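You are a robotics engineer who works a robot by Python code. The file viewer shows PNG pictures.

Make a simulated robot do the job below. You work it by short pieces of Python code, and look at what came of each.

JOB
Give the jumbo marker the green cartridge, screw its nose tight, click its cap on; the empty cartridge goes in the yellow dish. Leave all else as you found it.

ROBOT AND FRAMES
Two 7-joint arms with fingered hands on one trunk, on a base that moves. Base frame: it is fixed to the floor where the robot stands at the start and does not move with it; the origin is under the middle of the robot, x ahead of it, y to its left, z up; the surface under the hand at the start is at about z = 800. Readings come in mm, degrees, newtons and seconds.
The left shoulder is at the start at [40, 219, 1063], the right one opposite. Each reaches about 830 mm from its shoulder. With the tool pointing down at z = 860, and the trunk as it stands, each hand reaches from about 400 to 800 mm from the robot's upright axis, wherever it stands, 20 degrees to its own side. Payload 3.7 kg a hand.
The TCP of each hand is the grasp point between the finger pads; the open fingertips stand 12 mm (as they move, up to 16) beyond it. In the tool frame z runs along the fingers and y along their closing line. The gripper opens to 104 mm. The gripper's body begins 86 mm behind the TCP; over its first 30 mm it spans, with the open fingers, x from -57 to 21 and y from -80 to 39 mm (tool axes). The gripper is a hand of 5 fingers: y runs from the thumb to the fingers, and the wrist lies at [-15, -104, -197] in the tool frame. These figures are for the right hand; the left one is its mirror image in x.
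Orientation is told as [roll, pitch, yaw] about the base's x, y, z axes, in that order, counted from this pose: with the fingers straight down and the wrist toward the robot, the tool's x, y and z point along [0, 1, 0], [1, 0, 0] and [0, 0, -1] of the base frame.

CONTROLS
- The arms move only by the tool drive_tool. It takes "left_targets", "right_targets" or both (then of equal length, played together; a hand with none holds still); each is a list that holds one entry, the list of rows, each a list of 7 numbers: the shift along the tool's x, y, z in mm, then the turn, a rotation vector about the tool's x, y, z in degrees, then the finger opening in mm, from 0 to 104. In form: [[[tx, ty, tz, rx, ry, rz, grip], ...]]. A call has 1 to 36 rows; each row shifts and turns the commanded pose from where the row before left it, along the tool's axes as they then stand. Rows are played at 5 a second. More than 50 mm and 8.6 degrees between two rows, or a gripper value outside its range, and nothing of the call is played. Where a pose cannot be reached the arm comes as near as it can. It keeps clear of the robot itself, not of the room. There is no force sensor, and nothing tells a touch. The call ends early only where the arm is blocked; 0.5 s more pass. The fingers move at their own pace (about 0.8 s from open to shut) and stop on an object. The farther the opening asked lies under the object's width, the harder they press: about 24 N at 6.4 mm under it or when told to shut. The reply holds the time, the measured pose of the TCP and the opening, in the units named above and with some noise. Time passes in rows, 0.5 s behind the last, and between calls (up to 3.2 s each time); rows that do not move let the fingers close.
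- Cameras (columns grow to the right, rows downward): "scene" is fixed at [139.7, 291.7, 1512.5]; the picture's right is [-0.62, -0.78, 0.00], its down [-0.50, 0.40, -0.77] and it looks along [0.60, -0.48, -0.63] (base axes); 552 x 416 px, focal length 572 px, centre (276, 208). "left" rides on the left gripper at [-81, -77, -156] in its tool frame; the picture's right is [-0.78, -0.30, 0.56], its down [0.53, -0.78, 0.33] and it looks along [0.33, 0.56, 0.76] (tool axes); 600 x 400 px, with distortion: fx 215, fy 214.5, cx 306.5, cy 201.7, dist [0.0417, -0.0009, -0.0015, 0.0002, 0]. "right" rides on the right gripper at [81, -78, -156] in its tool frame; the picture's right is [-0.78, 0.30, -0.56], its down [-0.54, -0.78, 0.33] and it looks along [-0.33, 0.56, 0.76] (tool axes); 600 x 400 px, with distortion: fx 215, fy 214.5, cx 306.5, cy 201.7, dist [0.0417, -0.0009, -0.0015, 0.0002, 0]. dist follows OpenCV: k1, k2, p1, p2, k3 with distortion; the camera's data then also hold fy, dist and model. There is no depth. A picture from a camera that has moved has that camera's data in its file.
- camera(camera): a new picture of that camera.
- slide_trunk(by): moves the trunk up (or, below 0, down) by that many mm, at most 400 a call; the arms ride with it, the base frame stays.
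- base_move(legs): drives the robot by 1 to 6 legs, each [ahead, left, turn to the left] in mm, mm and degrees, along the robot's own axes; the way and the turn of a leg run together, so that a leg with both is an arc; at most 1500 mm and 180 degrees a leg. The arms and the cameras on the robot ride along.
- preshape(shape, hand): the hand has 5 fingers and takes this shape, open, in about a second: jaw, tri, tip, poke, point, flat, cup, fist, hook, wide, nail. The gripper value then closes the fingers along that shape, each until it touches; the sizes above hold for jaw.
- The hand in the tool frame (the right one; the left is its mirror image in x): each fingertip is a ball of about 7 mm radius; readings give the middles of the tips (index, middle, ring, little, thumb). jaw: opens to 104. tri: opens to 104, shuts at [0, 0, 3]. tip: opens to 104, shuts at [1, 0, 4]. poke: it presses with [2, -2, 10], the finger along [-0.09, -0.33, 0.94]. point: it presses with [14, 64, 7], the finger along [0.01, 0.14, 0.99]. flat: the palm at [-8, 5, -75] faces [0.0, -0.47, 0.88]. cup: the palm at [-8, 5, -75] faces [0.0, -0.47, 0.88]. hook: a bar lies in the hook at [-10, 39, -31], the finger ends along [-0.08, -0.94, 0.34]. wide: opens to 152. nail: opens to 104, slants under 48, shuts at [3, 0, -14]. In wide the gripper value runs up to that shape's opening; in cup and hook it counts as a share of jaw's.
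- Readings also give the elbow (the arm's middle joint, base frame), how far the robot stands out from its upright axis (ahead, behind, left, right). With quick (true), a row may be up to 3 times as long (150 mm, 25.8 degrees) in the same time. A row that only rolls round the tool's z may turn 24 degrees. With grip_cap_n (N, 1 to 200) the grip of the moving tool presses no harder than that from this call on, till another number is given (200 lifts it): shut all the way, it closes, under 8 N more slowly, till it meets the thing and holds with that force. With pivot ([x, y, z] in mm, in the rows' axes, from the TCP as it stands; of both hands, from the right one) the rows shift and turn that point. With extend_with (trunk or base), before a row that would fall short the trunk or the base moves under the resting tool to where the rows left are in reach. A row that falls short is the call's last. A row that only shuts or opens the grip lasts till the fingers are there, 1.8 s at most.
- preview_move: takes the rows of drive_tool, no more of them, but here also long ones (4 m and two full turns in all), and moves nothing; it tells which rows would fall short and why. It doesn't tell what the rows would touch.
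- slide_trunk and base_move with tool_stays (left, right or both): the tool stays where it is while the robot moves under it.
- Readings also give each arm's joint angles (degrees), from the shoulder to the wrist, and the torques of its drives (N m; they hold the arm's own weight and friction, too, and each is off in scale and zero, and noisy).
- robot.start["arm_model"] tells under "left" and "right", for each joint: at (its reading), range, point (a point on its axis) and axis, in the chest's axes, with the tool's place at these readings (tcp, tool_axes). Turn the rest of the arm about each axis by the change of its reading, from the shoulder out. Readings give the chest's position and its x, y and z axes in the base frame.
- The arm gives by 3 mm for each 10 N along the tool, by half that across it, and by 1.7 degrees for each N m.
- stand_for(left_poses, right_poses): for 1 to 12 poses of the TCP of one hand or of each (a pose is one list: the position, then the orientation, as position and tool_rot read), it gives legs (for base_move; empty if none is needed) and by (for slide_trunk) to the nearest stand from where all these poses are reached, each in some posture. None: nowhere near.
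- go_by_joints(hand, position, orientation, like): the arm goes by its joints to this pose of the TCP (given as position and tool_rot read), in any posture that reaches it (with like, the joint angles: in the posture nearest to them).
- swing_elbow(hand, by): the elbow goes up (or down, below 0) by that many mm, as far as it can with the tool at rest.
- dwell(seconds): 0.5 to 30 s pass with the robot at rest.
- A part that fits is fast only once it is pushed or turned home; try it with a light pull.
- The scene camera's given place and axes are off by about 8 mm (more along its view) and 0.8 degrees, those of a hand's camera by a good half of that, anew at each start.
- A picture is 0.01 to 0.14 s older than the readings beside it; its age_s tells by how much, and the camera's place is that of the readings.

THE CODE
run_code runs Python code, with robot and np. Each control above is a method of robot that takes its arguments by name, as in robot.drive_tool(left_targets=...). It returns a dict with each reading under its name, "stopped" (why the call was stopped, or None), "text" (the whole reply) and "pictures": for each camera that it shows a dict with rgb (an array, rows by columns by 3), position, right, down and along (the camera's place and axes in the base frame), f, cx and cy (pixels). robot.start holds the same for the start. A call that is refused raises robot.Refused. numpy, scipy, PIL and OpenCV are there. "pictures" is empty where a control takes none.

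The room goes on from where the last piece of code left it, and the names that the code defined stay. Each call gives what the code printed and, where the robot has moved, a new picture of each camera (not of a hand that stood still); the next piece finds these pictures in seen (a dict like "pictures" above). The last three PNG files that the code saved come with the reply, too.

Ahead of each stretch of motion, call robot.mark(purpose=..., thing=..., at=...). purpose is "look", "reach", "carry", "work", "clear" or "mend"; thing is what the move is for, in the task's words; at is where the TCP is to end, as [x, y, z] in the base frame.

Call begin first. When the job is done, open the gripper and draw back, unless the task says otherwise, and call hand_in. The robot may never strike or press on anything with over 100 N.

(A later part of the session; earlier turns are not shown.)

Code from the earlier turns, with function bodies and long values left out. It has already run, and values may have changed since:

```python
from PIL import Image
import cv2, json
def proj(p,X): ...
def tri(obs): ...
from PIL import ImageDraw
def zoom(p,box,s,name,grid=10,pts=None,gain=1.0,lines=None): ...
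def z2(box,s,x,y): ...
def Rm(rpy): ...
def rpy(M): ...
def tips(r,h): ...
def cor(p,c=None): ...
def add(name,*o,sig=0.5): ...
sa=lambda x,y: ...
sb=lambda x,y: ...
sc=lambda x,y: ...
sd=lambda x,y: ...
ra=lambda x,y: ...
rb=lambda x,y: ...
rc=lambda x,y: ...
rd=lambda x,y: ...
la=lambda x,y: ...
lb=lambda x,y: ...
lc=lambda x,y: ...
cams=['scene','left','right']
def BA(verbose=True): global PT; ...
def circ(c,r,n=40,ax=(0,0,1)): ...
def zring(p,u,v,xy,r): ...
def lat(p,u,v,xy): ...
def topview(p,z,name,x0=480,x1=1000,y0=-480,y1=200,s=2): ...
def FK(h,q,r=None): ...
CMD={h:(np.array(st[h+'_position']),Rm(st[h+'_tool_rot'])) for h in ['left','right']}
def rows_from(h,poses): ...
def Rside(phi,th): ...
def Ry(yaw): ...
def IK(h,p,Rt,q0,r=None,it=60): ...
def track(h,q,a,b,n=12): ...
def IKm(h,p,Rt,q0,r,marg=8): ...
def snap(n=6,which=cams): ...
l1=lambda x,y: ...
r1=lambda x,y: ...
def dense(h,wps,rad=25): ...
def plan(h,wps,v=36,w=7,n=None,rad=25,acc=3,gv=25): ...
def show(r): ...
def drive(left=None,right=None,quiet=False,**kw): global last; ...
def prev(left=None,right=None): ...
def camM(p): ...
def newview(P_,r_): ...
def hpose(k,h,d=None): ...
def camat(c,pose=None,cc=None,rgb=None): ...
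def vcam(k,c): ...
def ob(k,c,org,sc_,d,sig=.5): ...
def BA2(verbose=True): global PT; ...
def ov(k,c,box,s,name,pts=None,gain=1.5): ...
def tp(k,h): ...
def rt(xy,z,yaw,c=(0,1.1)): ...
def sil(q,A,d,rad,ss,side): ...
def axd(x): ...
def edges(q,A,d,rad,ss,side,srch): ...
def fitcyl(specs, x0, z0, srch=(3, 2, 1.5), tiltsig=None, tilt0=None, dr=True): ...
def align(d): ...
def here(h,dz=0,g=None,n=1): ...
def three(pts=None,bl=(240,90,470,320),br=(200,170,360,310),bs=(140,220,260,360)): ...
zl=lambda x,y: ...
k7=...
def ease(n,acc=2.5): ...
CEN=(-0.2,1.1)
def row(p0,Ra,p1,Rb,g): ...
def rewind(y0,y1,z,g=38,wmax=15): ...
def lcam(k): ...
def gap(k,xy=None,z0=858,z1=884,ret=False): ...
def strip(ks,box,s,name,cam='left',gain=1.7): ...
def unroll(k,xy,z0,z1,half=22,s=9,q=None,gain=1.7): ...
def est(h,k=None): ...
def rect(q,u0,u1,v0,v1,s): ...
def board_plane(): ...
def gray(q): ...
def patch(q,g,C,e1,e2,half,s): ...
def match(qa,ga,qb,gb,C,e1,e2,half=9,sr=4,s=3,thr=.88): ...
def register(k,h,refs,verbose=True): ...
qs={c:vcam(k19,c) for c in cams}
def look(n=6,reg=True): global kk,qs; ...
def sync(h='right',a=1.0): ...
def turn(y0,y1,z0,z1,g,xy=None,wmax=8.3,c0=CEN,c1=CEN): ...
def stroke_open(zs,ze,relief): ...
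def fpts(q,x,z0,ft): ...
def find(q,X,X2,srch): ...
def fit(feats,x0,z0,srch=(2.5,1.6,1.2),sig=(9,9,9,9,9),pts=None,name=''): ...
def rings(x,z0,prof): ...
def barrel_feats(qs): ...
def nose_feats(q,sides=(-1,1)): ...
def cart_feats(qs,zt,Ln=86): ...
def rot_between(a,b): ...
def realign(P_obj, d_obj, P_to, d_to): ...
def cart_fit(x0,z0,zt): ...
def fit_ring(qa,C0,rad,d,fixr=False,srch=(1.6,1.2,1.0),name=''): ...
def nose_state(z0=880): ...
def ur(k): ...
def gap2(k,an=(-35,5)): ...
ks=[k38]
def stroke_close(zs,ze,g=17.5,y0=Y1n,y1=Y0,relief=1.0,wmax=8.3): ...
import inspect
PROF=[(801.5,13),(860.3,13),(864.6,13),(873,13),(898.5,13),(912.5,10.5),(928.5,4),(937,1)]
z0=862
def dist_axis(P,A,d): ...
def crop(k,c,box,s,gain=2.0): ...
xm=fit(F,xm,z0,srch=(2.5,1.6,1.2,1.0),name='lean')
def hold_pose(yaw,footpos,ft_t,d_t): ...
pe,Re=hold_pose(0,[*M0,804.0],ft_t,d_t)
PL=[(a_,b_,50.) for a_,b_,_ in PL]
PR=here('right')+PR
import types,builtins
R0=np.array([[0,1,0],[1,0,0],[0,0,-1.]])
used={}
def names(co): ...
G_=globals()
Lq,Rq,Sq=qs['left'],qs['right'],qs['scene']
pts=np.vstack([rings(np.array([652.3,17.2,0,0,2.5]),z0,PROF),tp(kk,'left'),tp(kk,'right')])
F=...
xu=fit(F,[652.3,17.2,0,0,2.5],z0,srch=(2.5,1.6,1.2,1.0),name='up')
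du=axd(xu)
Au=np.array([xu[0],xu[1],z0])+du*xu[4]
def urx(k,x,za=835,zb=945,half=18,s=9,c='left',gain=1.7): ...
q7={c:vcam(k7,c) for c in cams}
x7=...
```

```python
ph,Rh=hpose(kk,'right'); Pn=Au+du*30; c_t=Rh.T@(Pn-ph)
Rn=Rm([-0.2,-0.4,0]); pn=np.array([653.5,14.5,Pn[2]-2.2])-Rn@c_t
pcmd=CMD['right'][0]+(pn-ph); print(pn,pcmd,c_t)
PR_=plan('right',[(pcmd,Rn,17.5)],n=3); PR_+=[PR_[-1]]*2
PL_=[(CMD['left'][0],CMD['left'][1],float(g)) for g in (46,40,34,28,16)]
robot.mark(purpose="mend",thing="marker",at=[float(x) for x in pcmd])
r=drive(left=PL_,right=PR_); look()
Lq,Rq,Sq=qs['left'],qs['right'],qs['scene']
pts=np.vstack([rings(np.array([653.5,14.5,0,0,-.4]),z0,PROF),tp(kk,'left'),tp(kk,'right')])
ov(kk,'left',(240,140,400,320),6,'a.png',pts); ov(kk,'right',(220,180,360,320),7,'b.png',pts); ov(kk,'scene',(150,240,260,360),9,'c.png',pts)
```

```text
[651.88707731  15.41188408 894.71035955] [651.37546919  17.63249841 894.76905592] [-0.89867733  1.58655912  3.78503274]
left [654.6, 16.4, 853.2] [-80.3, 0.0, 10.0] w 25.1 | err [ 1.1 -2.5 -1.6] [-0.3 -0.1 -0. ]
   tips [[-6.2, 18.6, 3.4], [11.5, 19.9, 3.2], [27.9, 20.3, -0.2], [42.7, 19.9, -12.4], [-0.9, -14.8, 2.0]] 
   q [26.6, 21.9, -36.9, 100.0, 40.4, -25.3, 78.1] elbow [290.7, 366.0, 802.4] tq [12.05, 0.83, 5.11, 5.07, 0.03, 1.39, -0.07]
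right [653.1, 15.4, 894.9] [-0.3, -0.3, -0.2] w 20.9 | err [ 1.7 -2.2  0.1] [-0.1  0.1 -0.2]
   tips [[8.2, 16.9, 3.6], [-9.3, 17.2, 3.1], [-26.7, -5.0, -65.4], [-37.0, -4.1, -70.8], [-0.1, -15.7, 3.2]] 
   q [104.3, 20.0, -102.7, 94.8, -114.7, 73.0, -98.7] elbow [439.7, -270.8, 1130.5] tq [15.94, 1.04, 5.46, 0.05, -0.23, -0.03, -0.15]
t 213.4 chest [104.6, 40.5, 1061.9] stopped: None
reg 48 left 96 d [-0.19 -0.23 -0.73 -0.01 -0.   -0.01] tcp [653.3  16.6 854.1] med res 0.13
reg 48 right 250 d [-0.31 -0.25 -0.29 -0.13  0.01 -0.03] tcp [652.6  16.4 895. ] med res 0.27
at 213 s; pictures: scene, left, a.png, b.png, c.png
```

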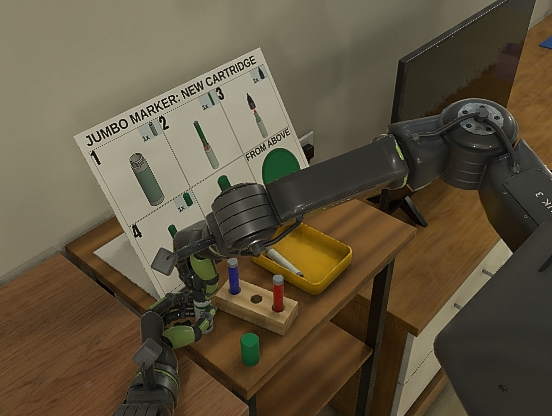

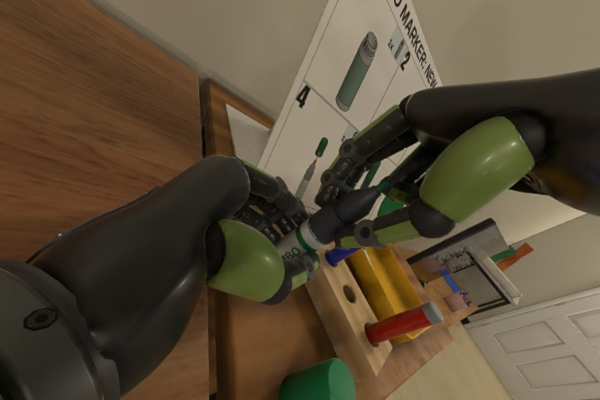

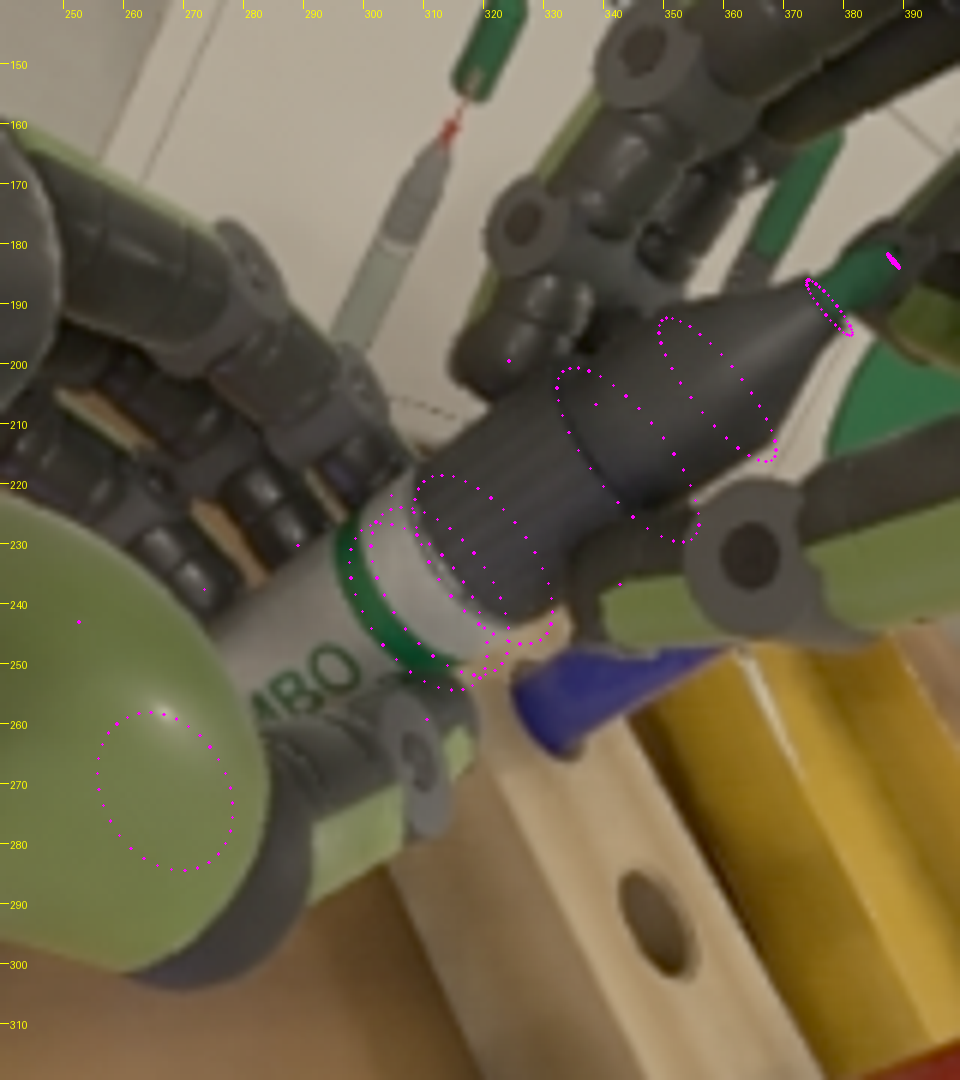

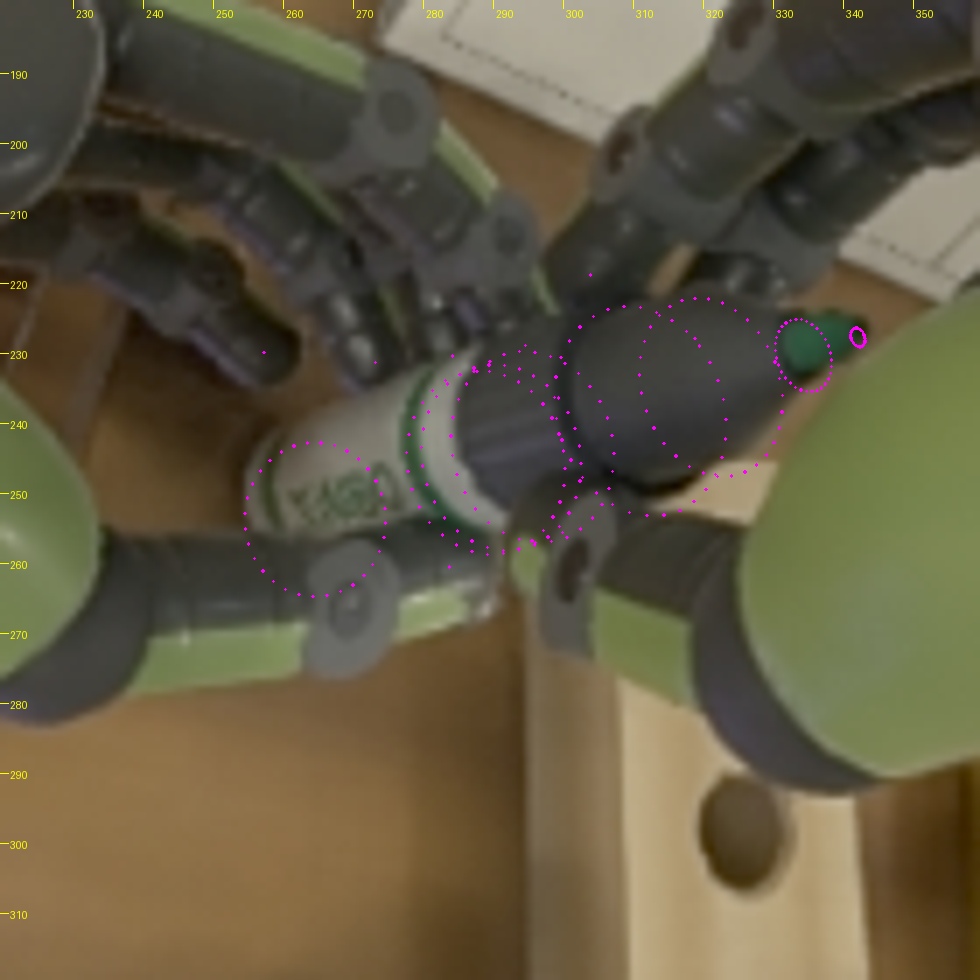

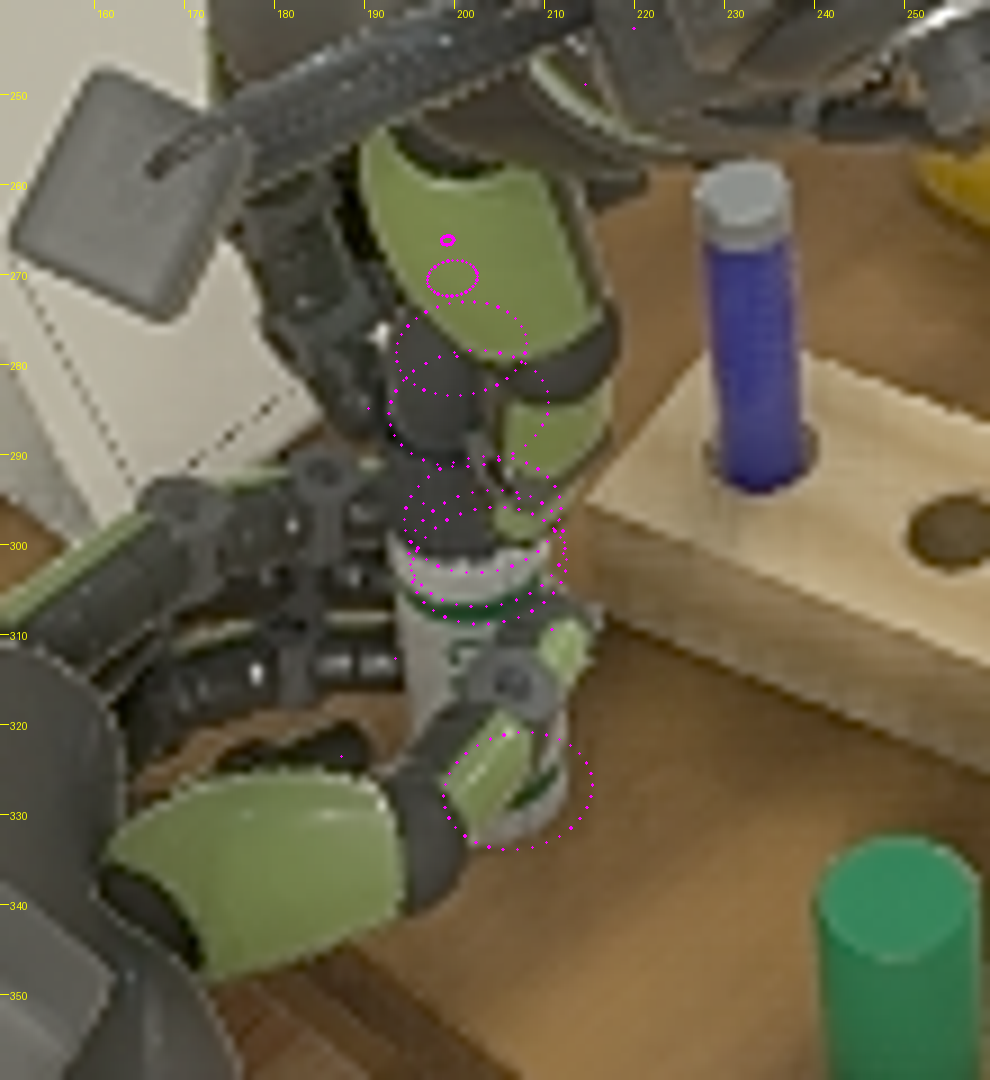

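```python
def mfit(x0,k=None,name='m',nose=True,extra=[]):
    k=kk if k is None else k
    Lq,Rq,Sq=[vcam(k,c) for c in ('left','right','scene')]
    F=[(Lq,('ring',13,864.6,-60,40)),(Lq,('ring',13,860.3,-60,40)),(Lq,('sil',13,866,872,1)),(Lq,('sil',13,845,872,-1)),
       (Sq,('sil',13,835,868,-1)),(Sq,('sil',13,864,871,1)),(Sq,('ring',13,864.6,-55,30)),(Sq,('ring',13,860.3,-55,30)),(Sq,('ring',13,801.5,15,70)),(Sq,('sil',13,804,816,1))]
    if nose: F+=[(Lq,('sil',10.4,903,910,1)),(Lq,('sil',10.4,903,910,-1))]
    F+=[(Rq,f) for f in extra]
    x=fit(F,x0,862,srch=(2.5,1.6,1.2,1.0),name=name)
    d=axd(x); A=np.array([x[0],x[1],862.])+d*x[4]; print('   foot',(A+d*(801.5-862)).round(1),'nose',(A+d*29).round(1))
    for h in ('left','right'):
        p,Rr=hpose(k,h); a=Rr.T@(A-p); dl=Rr.T@d
        j=0 if h=='left' else 2; t_=0 if h=='left' else 3.5
        print('   in',h,(a+dl*(t_-a[j])/dl[j]).round(1),dl.round(3),'cmd err',(p-CMD[h][0]).round(1))
    return x
RX=[('ring',13,801.5,-70,20),('sil',13,803,830,-1),('sil',13,803,830,1),('ring',13,864.6,-55,55),('ring',13,860.3,-55,55)]
xu=mfit([655,16,0,0,0],extra=RX); xu_=mfit([655,16,0,0,0])
pts=np.vstack([rings(xu,z0,PROF),tp(kk,'left'),tp(kk,'right')])
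ov(kk,'left',(240,140,400,320),6,'a.png',pts); ov(kk,'right',(220,180,360,320),7,'b.png',pts); ov(kk,'scene',(170,260,240,350),11,'c.png',pts)
```

```text
m at z 862 [655.86  16.06] tilt [-1.67 -0.42] dz -0.58 
     [('l', 'r', 864.6, 0.21), ('l', 'r', 860.3, -0.8), ('l', 's', 866, 0.39), ('l', 's', 845, -0.39), ('s', 's', 835, 0.37), ('s', 's', 864, 0.08), ('s', 'r', 864.6, 0.11), ('s', 'r', 860.3, -0.24), ('s', 'r', 801.5, 0.11), ('s', 's', 804, 0.1), ('l', 's', 903, -0.01), ('l', 's', 903, 0.55), ('r', 'r', 801.5, -0.02), ('r', 's', 803, -0.39), ('r', 's', 803, 0.59), ('r', 'r', 864.6, 0.29), ('r', 'r', 860.3, -0.18)]
   foot [657.6  16.5 800.9] nose [655.   15.9 890.4]
   in left [0.  2.6 0.9] [-0.985 -0.03  -0.167] cmd err [-0.2 -2.4 -0.7]
   in right [-0.5  2.4  3.5] [-0.016 -0.024 -1.   ] cmd err [ 1.2 -1.3  0.3]
m at z 862 [655.24  16.68] tilt [-1.6  -0.32] dz 0.06 
     [('l', 'r', 864.6, 0.18), ('l', 'r', 860.3, -0.79), ('l', 's', 866, 0.53), ('l', 's', 845, -0.36), ('s', 's', 835, 0.18), ('s', 's', 864, -0.07), ('s', 'r', 864.6, 0.25), ('s', 'r', 860.3, -0.05), ('s', 'r', 801.5, 0.17), ('s', 's', 804, 0.09), ('l', 's', 903, 0.06), ('l', 's', 903, 0.5)]
   foot [656.9  17.  801.6] nose [654.4  16.5 891.1]
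   in left [0.  2.1 0.2] [-0.985 -0.029 -0.169] cmd err [-0.2 -2.4 -0.7]
   in right [0.2 1.8 3.5] [-0.014 -0.023 -1.   ] cmd err [ 1.2 -1.3  0.3]
at 213 s; pictures: a.png, b.png, c.png
```

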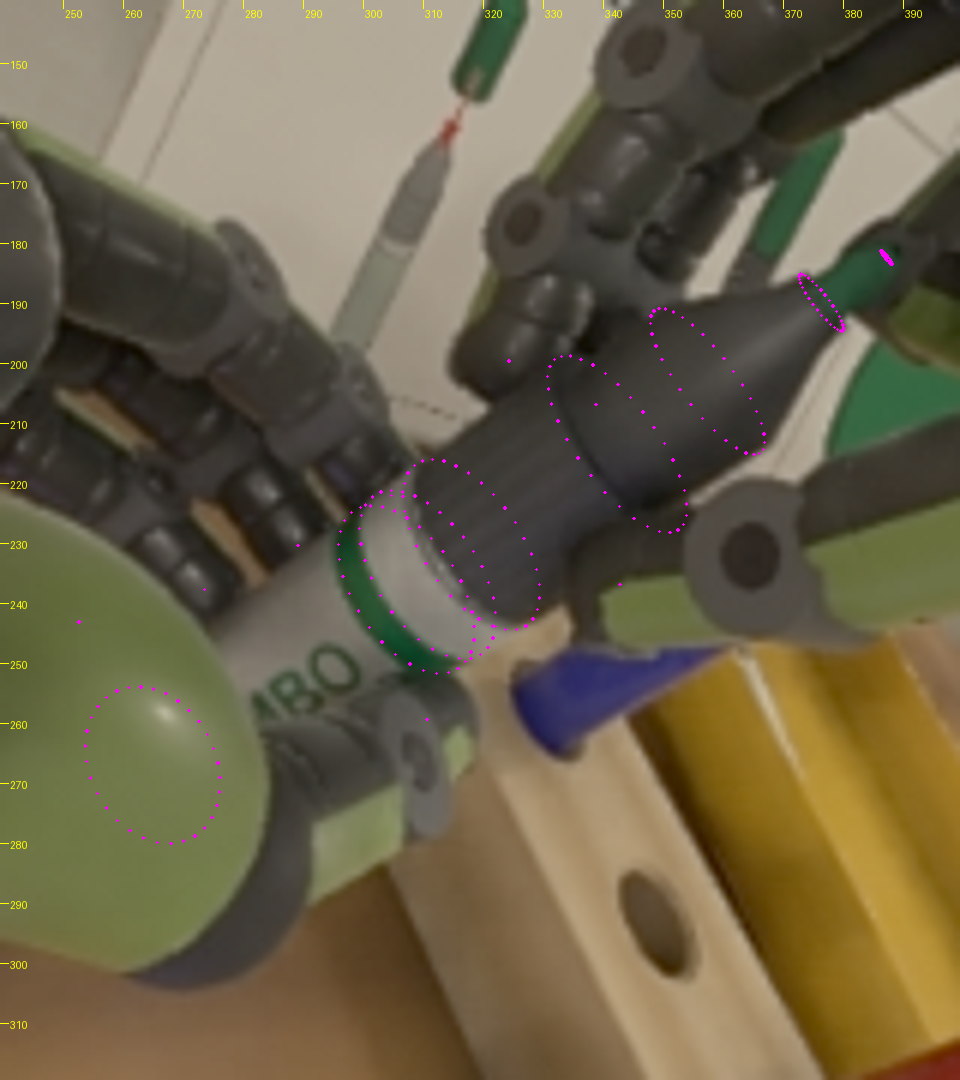

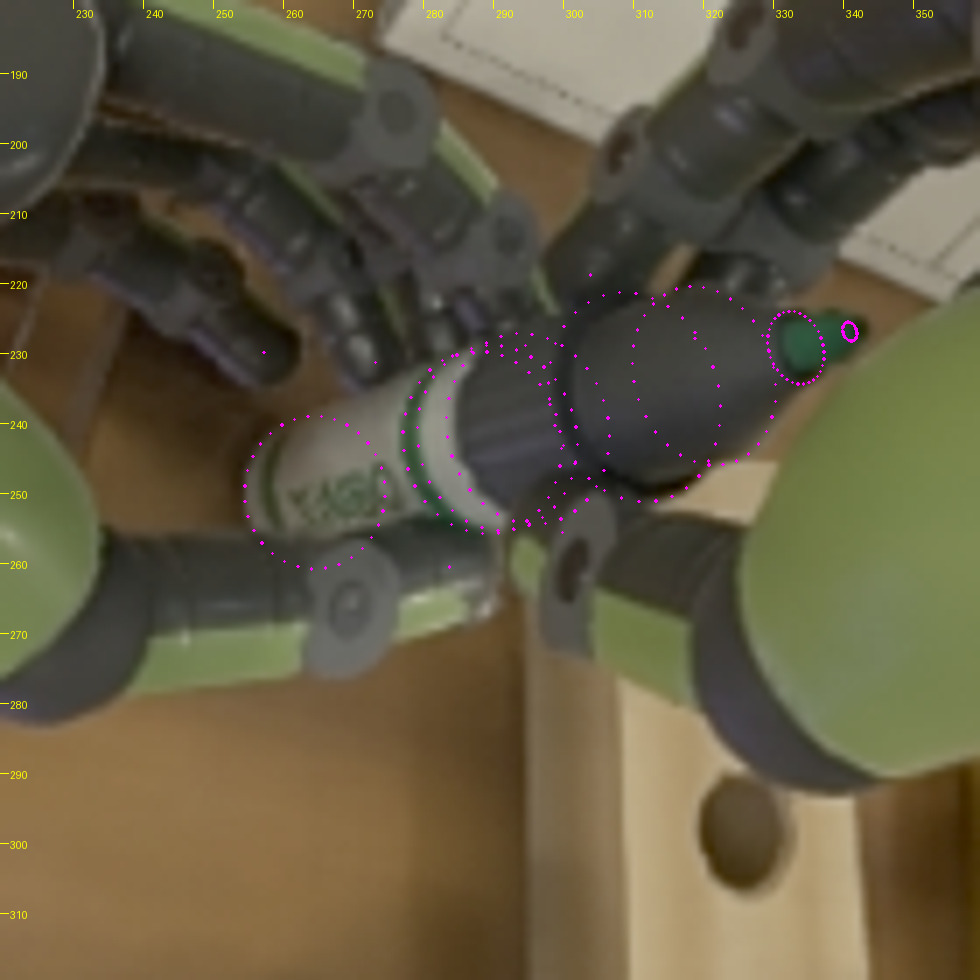

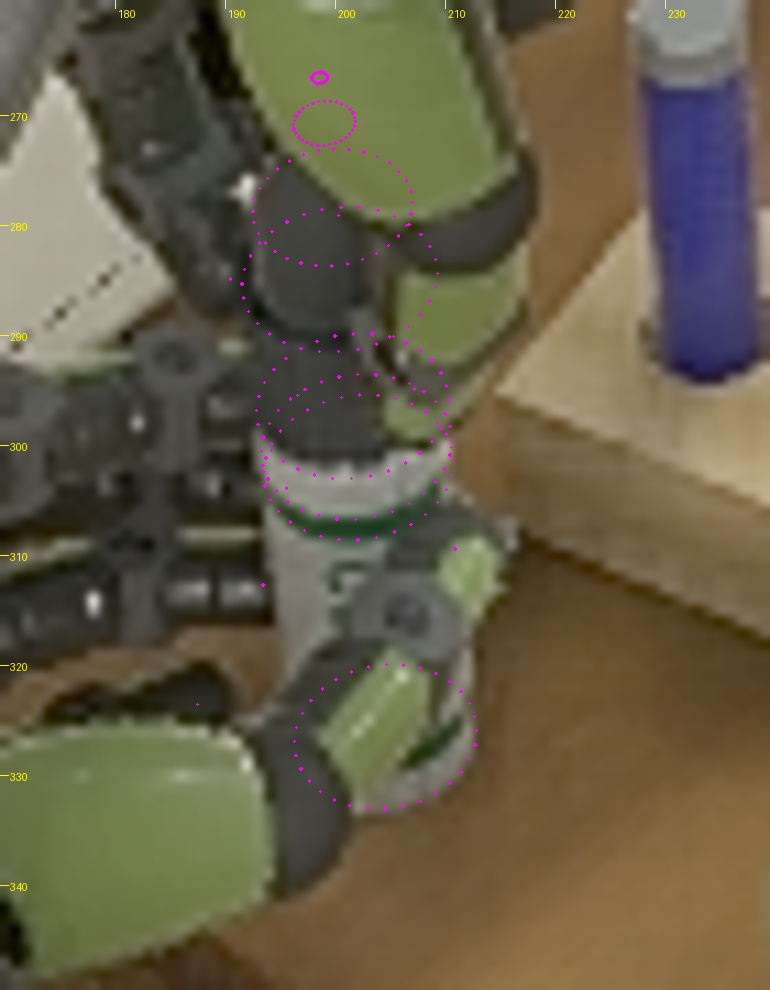

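```python
NK=np.array([655.0,16.2])
def cw(y0,y1,za,zb,o0,o1,g=17.5,wmax=8.3):
    n=2
    while np.diff(np.r_[0,ease(n)]).max()*abs(y1-y0)>wmax: n+=1
    out=[]
    for u in ease(n):
        p,Rr=rt(NK,za+(zb-za)*u,y0+(y1-y0)*u,CEN); v=min(1,1.5*u); out.append((p+np.r_[np.array(o0)*(1-v)+np.array(o1)*v,0],Rr,float(g)))
    return out
o0=(CMD['right'][0]-rt(NK,894.8,0,CEN)[0])[:2]; print(o0)
Rp=cw(0,-66,894.8,893.2,o0,(0,-.7))
robot.mark(purpose="work",thing="nose",at=[float(x) for x in Rp[-1][0]])
r=drive(right=Rp); look(); ks.append(kk)
xu=mfit(xu)
Image.fromarray(np.hstack([urx(k7,x7),urx(48,xu_),urx(kk,xu)])).save('a.png')
pts=np.vstack([rings(xu,z0,PROF),tp(kk,'left'),tp(kk,'right')])
ov(kk,'right',(220,180,360,320),7,'b.png',pts); ov(kk,'scene',(170,260,240,350),11,'c.png',pts)
```

```text
[-2.52453081  1.23249841]
left [654.6, 16.0, 853.4] [-80.3, 0.0, 9.9] w 23.8 | err [ 1.1 -2.9 -1.4] [-0.3 -0.1 -0.1]
   tips [[-5.4, 18.9, 3.6], [11.5, 19.9, 3.2], [26.1, 20.6, -0.4], [42.7, 19.9, -12.4], [-0.9, -14.8, 2.0]] 
   q [26.7, 21.8, -37.0, 99.9, 40.4, -25.3, 78.0] elbow [290.7, 366.0, 802.4] tq [12.06, 1.62, 5.53, 4.99, 0.03, 1.3, 0.0]
right [654.5, 15.1, 894.8] [-0.3, 0.1, -66.2] w 20.7 | err [-0.2 -1.5  1.6] [-0.   0.3 -0.2]
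   tips [[8.2, 16.9, 3.6], [-9.3, 17.2, 3.1], [-26.7, -5.0, -65.4], [-37.0, -4.1, -70.8], [-0.1, -15.7, 3.2]] 
   q [101.6, -1.4, -102.6, 64.9, -102.4, 107.3, -52.3] elbow [456.4, -154.5, 1122.4] tq [15.29, 2.55, 2.66, -1.22, -0.25, 1.02, -0.22]
t 215.7 chest [103.1, 40.4, 1060.8] stopped: None
reg 49 left 101 d [ 0.11  0.17 -0.31 -0.01 -0.01  0.03] tcp [653.1  16.2 854.3] med res 0.11
reg 49 right 89 d [ 0.35  0.14 -0.02  0.01 -0.04  0.05] tcp [654.9  15.7 894.6] med res 0.29
m at z 862 [655.33  15.08] tilt [-1.65 -2.54] dz 0.27 
     [('l', 'r', 864.6, 0.15), ('l', 'r', 860.3, -0.93), ('l', 's', 866, 0.22), ('l', 's', 845, -0.23), ('s', 's', 835, 0.17), ('s', 's', 864, -0.15), ('s', 'r', 864.6, 0.4), ('s', 'r', 860.3, -0.23), ('s', 'r', 801.5, 0.13), ('s', 's', 804, -0.15), ('l', 's', 903, 0.0), ('l', 's', 903, 1.4)]
   foot [657.1  17.7 801.9] nose [654.5  13.8 891.2]
   in left [0.  2.3 1.2] [-0.991 -0.036 -0.131] cmd err [-0.4 -2.7 -0.5]
   in right [-1.1  1.6  3.5] [-0.048  0.025 -0.999] cmd err [ 0.1 -0.8  1.4]
at 216 s; pictures: scene, right, a.png, b.png, c.png
```

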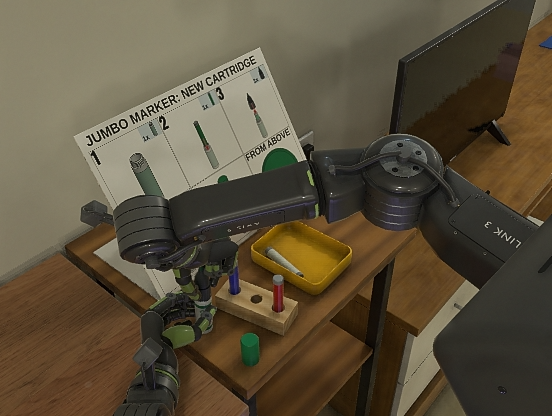

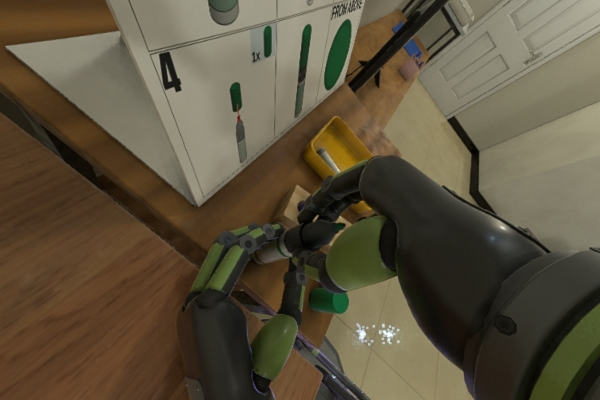

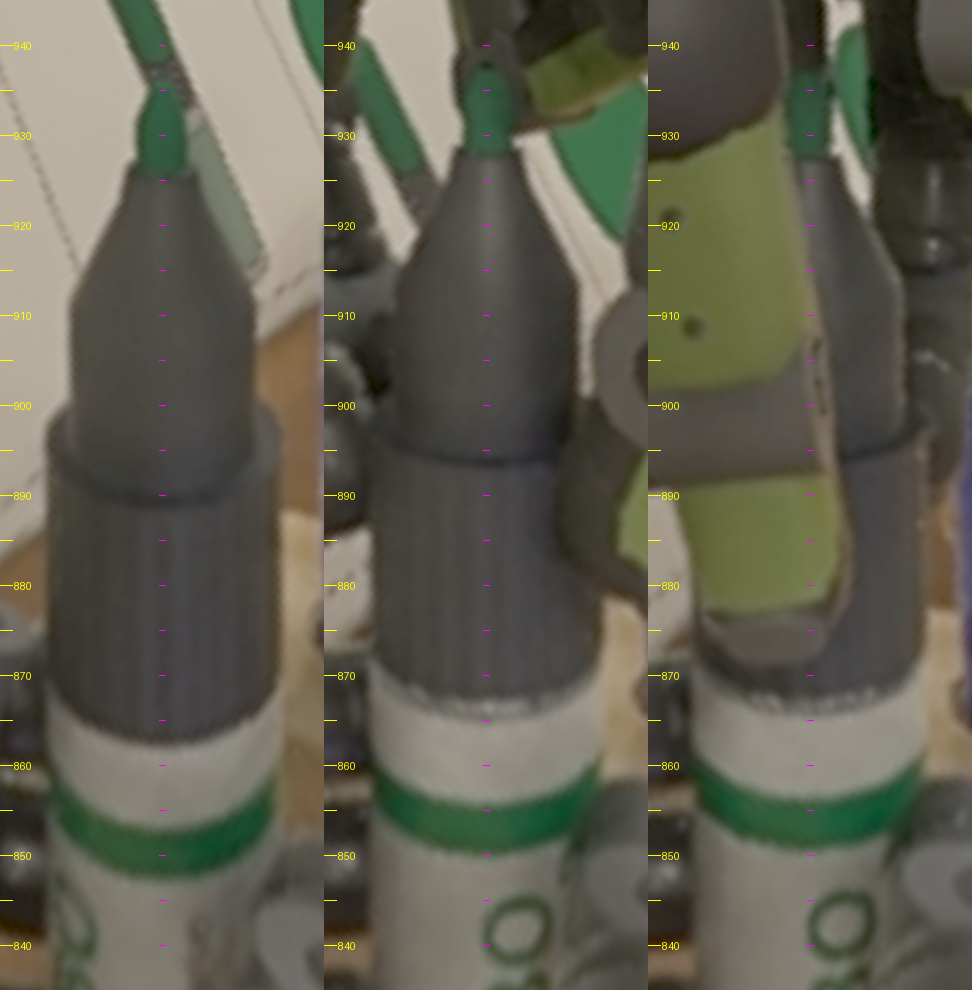

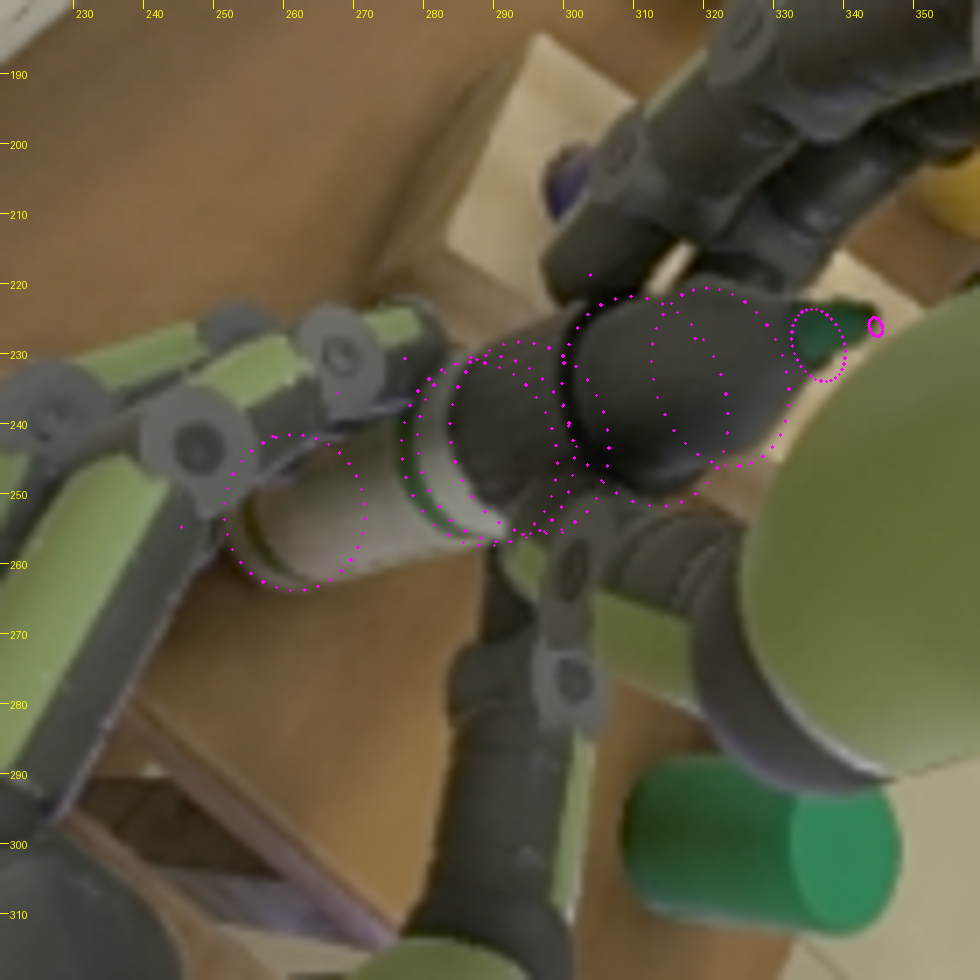

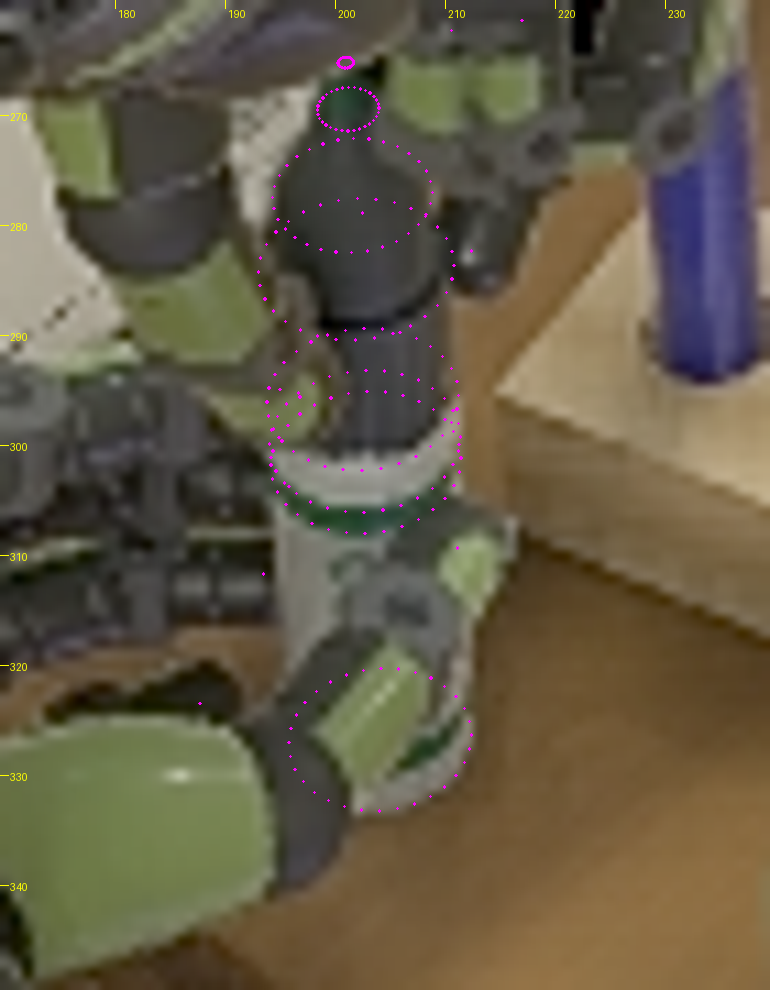

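```python
def ccw(y1,z,o1,g=37,wmax=15):
    y0=float(rpy(CMD['right'][1])[2]); p0_=CMD['right'][0].copy(); n=2
    while np.diff(np.r_[0,ease(n)]).max()*abs(y1-y0)>wmax: n+=1
    pe_=rt(NK,z,y1,CEN)[0]+np.r_[o1,0]
    return [(p0_,Ry(y0),float(g))]+[(p0_*(1-u)+pe_*u,Ry(y0+(y1-y0)*u),float(g)) for u in ease(n)]
NK=np.array([655.2,15.6])
Rp=ccw(44,893.5,(-1.0,1.5))
robot.mark(purpose="work",thing="nose",at=[float(x) for x in Rp[-1][0]])
r=drive(right=Rp); look()
xu=mfit(xu)
Image.fromarray(np.hstack([urx(k7,x7),urx(48,xu_),urx(kk,xu)])).save('a.png')
pts=np.vstack([rings(xu,z0,PROF),tp(kk,'left'),tp(kk,'right')])
ov(kk,'right',(220,180,360,320),7,'b.png',pts); ov(kk,'scene',(170,260,240,350),11,'c.png',pts)
```

```text
left [655.1, 16.4, 853.1] [-80.3, 0.1, 10.0] w 23.5 | err [ 1.6 -2.5 -1.7] [-0.3  0.   0. ]
   tips [[-5.4, 18.9, 3.6], [11.5, 19.9, 3.2], [26.9, 18.5, 0.4], [42.7, 19.9, -12.4], [-1.2, -14.8, 2.3]] 
   q [26.6, 22.0, -37.1, 99.8, 40.5, -25.0, 78.0] elbow [289.5, 364.7, 804.8] tq [11.57, -0.38, 4.4, 6.1, 0.12, 1.36, -0.07]
right [655.2, 13.9, 892.5] [0.3, 0.2, 44.1] w 38.4 | err [ 1.9 -2.6 -1. ] [0.1 0.4 0.1]
   tips [[8.8, 25.4, 4.2], [-8.8, 24.9, 4.3], [-24.9, -7.2, -55.8], [-35.9, -9.8, -61.6], [-0.1, -27.1, 2.4]] 
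   q [99.3, 28.9, -98.0, 90.1, -94.3, 51.3, -158.9] elbow [426.7, -312.8, 1108.7] tq [16.06, 0.44, 6.69, -0.39, -0.33, -0.73, -0.15]
t 219.0 chest [105.1, 39.2, 1063.1] stopped: None
reg 50 left 82 d [-0.33 -0.03 -0.15 -0.02 -0.02  0.02] tcp [654.   16.5 853.8] med res 0.14
reg 50 right 46 d [-0.41 -1.02  0.24 -0.05 -0.12  0.  ] tcp [654.3  13.7 893.2] med res 0.38
m at z 862 [656.48  16.13] tilt [ 0.23 -0.88] dz -0.09 
     [('l', 'r', 864.6, 0.17), ('l', 'r', 860.3, -0.79), ('l', 's', 866, 0.08), ('l', 's', 845, -0.3), ('s', 's', 835, 0.11), ('s', 's', 864, -0.21), ('s', 'r', 864.6, 0.25), ('s', 'r', 860.3, -0.19), ('s', 'r', 801.5, 0.21), ('s', 's', 804, 0.02), ('l', 's', 903, 0.13), ('l', 's', 903, -0.01)]
   foot [656.2  17.1 801.4] nose [656.6  15.7 890.9]
   in left [0.  2.4 0.7] [-0.988 -0.    -0.154] cmd err [ 0.5 -2.4 -0.9]
   in right [-0.2  3.   3.5] [-0.012 -0.011 -1.   ] cmd err [ 1.  -2.7 -0.3]
at 219 s; pictures: scene, right, a.png, b.png, c.png
```

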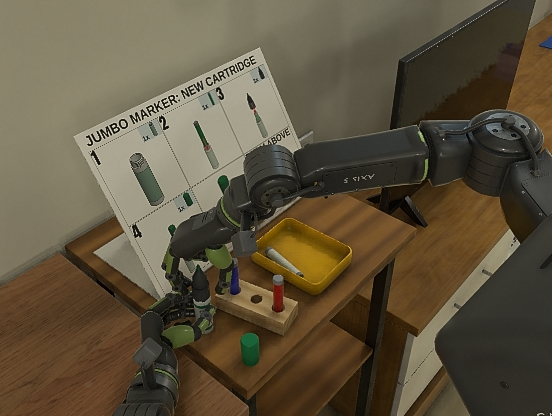

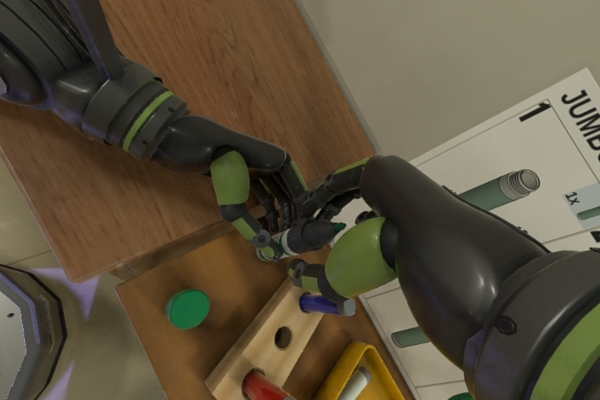

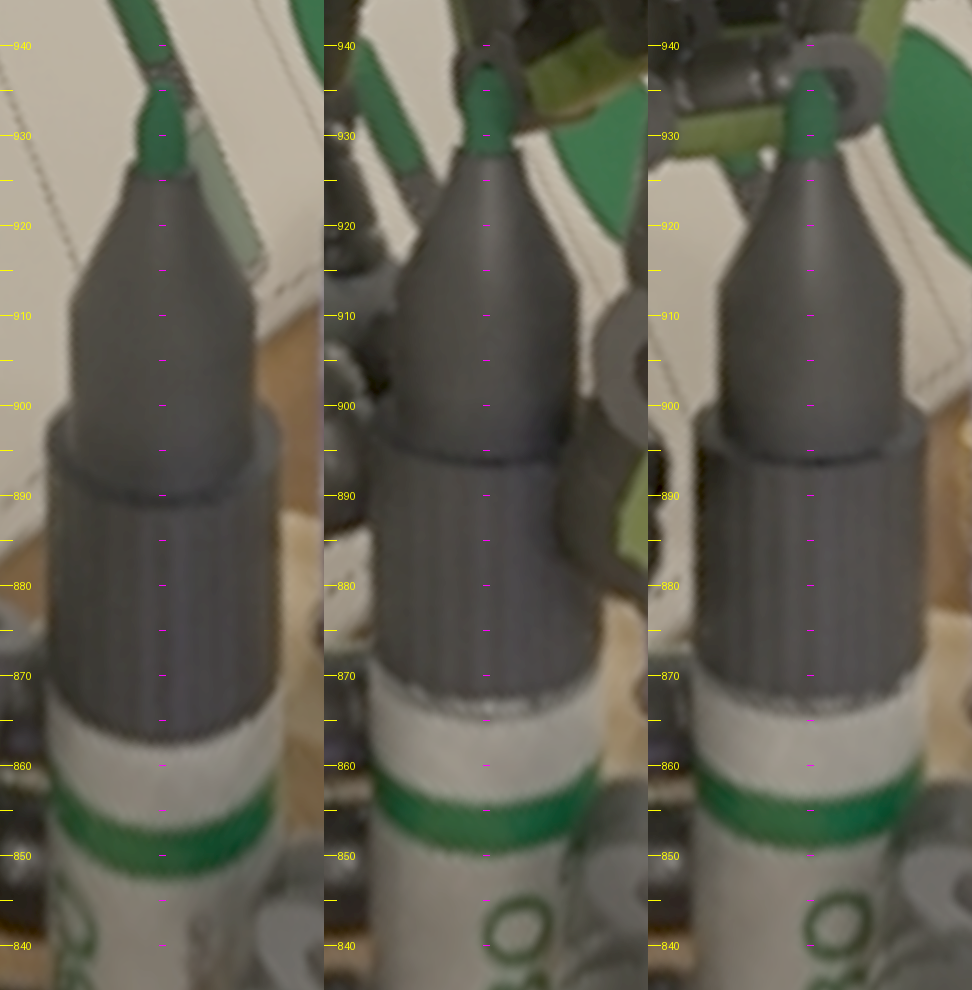

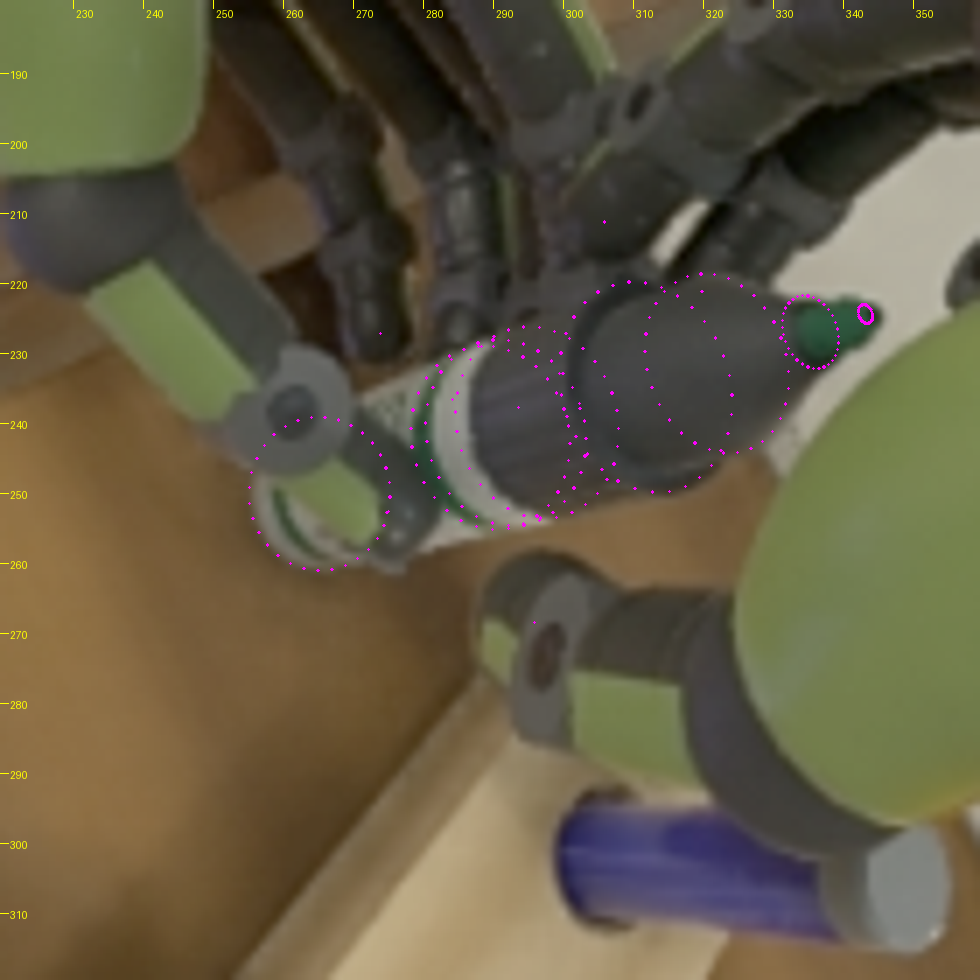

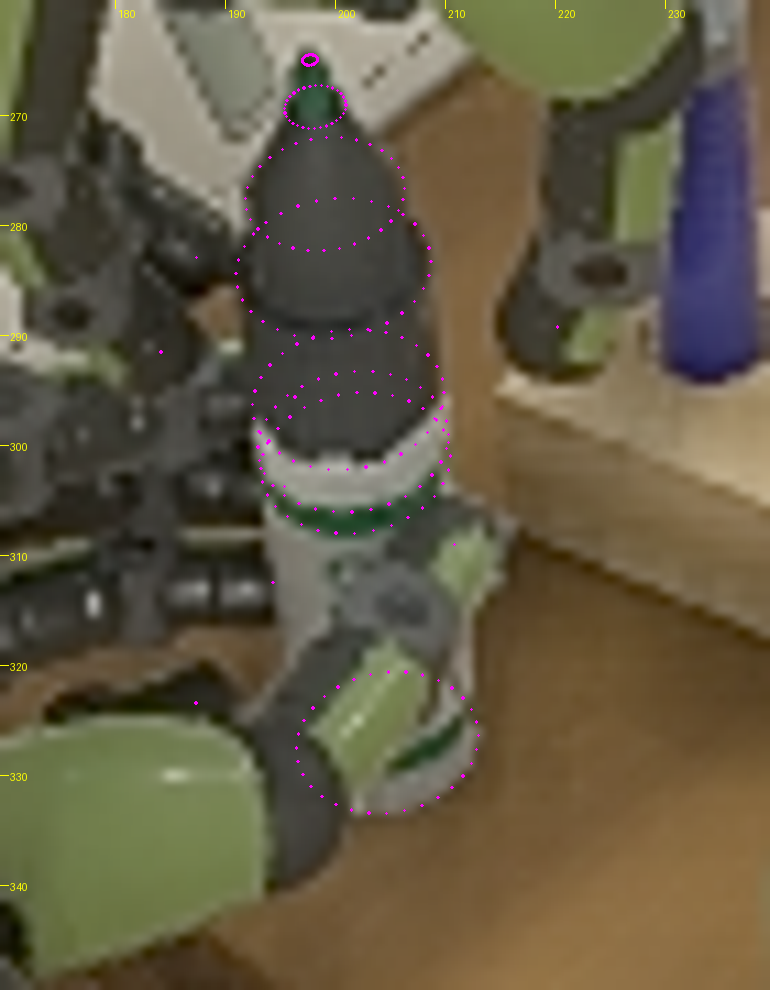

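```python
def do_cw(shift,za,zb,o1,y1=-66,g=17.5,wmax=8.3):
    y0=float(rpy(CMD['right'][1])[2]); ps=CMD['right'][0].copy(); ps[:2]+=shift; ps[2]=za
    o0=(ps-rt(NK,za,y0,CEN)[0])[:2]
    Rp=[(ps,Ry(y0),30.),(ps,Ry(y0),float(g))]+cw(y0,y1,za,zb,o0,o1,g,wmax)
    robot.mark(purpose="work",thing="nose",at=[float(x) for x in Rp[-1][0]])
    r=drive(right=Rp); look(); ks.append(kk)
def pics(x):
    Image.fromarray(np.hstack([urx(k7,x7),urx(*PREV),urx(kk,x)])).save('a.png')
    pts=np.vstack([rings(x,z0,PROF),tp(kk,'left'),tp(kk,'right')])
    ov(kk,'right',(220,180,360,320),6,'b.png',pts); ov(kk,'scene',(170,260,240,350),9,'c.png',pts)
PREV=(kk,xu)
NK=np.array([656.5,16.2])
do_cw((.9,1.0),893.7,892.2,(.6,1.2))
xu=mfit(xu,nose=False); pics(xu)
```

```text
left [655.1, 16.8, 853.1] [-80.3, 0.1, 10.0] w 24.1 | err [ 1.6 -2.1 -1.7] [-0.3  0.   0. ]
   tips [[-6.0, 19.3, 2.8], [10.5, 19.4, 3.3], [26.9, 18.5, 0.4], [42.7, 19.9, -12.4], [-0.4, -15.3, 1.8]] 
   q [26.6, 22.0, -37.1, 99.8, 40.6, -25.0, 77.9] elbow [290.2, 366.1, 805.1] tq [11.55, -0.08, 4.67, 6.31, 0.08, 1.39, -0.05]
right [656.7, 16.0, 892.7] [-0.1, 0.1, -66.2] w 19.8 | err [-0.1 -2.5  0.5] [ 0.1  0.1 -0.2]
   tips [[8.8, 16.5, 4.4], [-9.1, 15.8, 4.0], [-24.7, -3.5, -65.1], [-37.8, -5.3, -70.1], [1.6, -18.3, 2.2]] 
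   q [101.0, -2.0, -102.7, 63.9, -103.0, 107.0, -52.6] elbow [452.7, -148.4, 1120.0] tq [17.07, 2.18, 3.84, -0.85, -0.41, 0.43, -0.14]
t 223.7 chest [104.3, 40.5, 1062.4] stopped: None
reg 51 left 94 d [-0.22 -0.25 -0.38  0.04 -0.   -0.02] tcp [653.8  16.9 853.8] med res 0.11
reg 51 right 91 d [ 0.6   0.19 -0.   -0.09 -0.01  0.02] tcp [657.5  17.7 892. ] med res 0.32
m at z 862 [656.37  16.96] tilt [-0.53  0.52] dz -0.08 
     [('l', 'r', 864.6, 0.13), ('l', 'r', 860.3, -0.79), ('l', 's', 866, 0.55), ('l', 's', 845, -0.33), ('s', 's', 835, 0.14), ('s', 's', 864, 0.57), ('s', 'r', 864.6, 0.37), ('s', 'r', 860.3, -0.07), ('s', 'r', 801.5, 0.09), ('s', 's', 804, -0.04)]
   foot [656.9  16.4 801.4] nose [656.1  17.2 890.9]
   in left [0.  2.6 0.5] [-0.984 -0.009 -0.179] cmd err [ 0.3 -2.  -1. ]
   in right [-1.5 -0.1  3.5] [-0.008 -0.013 -1.   ] cmd err [ 0.7 -0.8 -0.2]
at 224 s; pictures: scene, right, a.png, b.png, c.png
```

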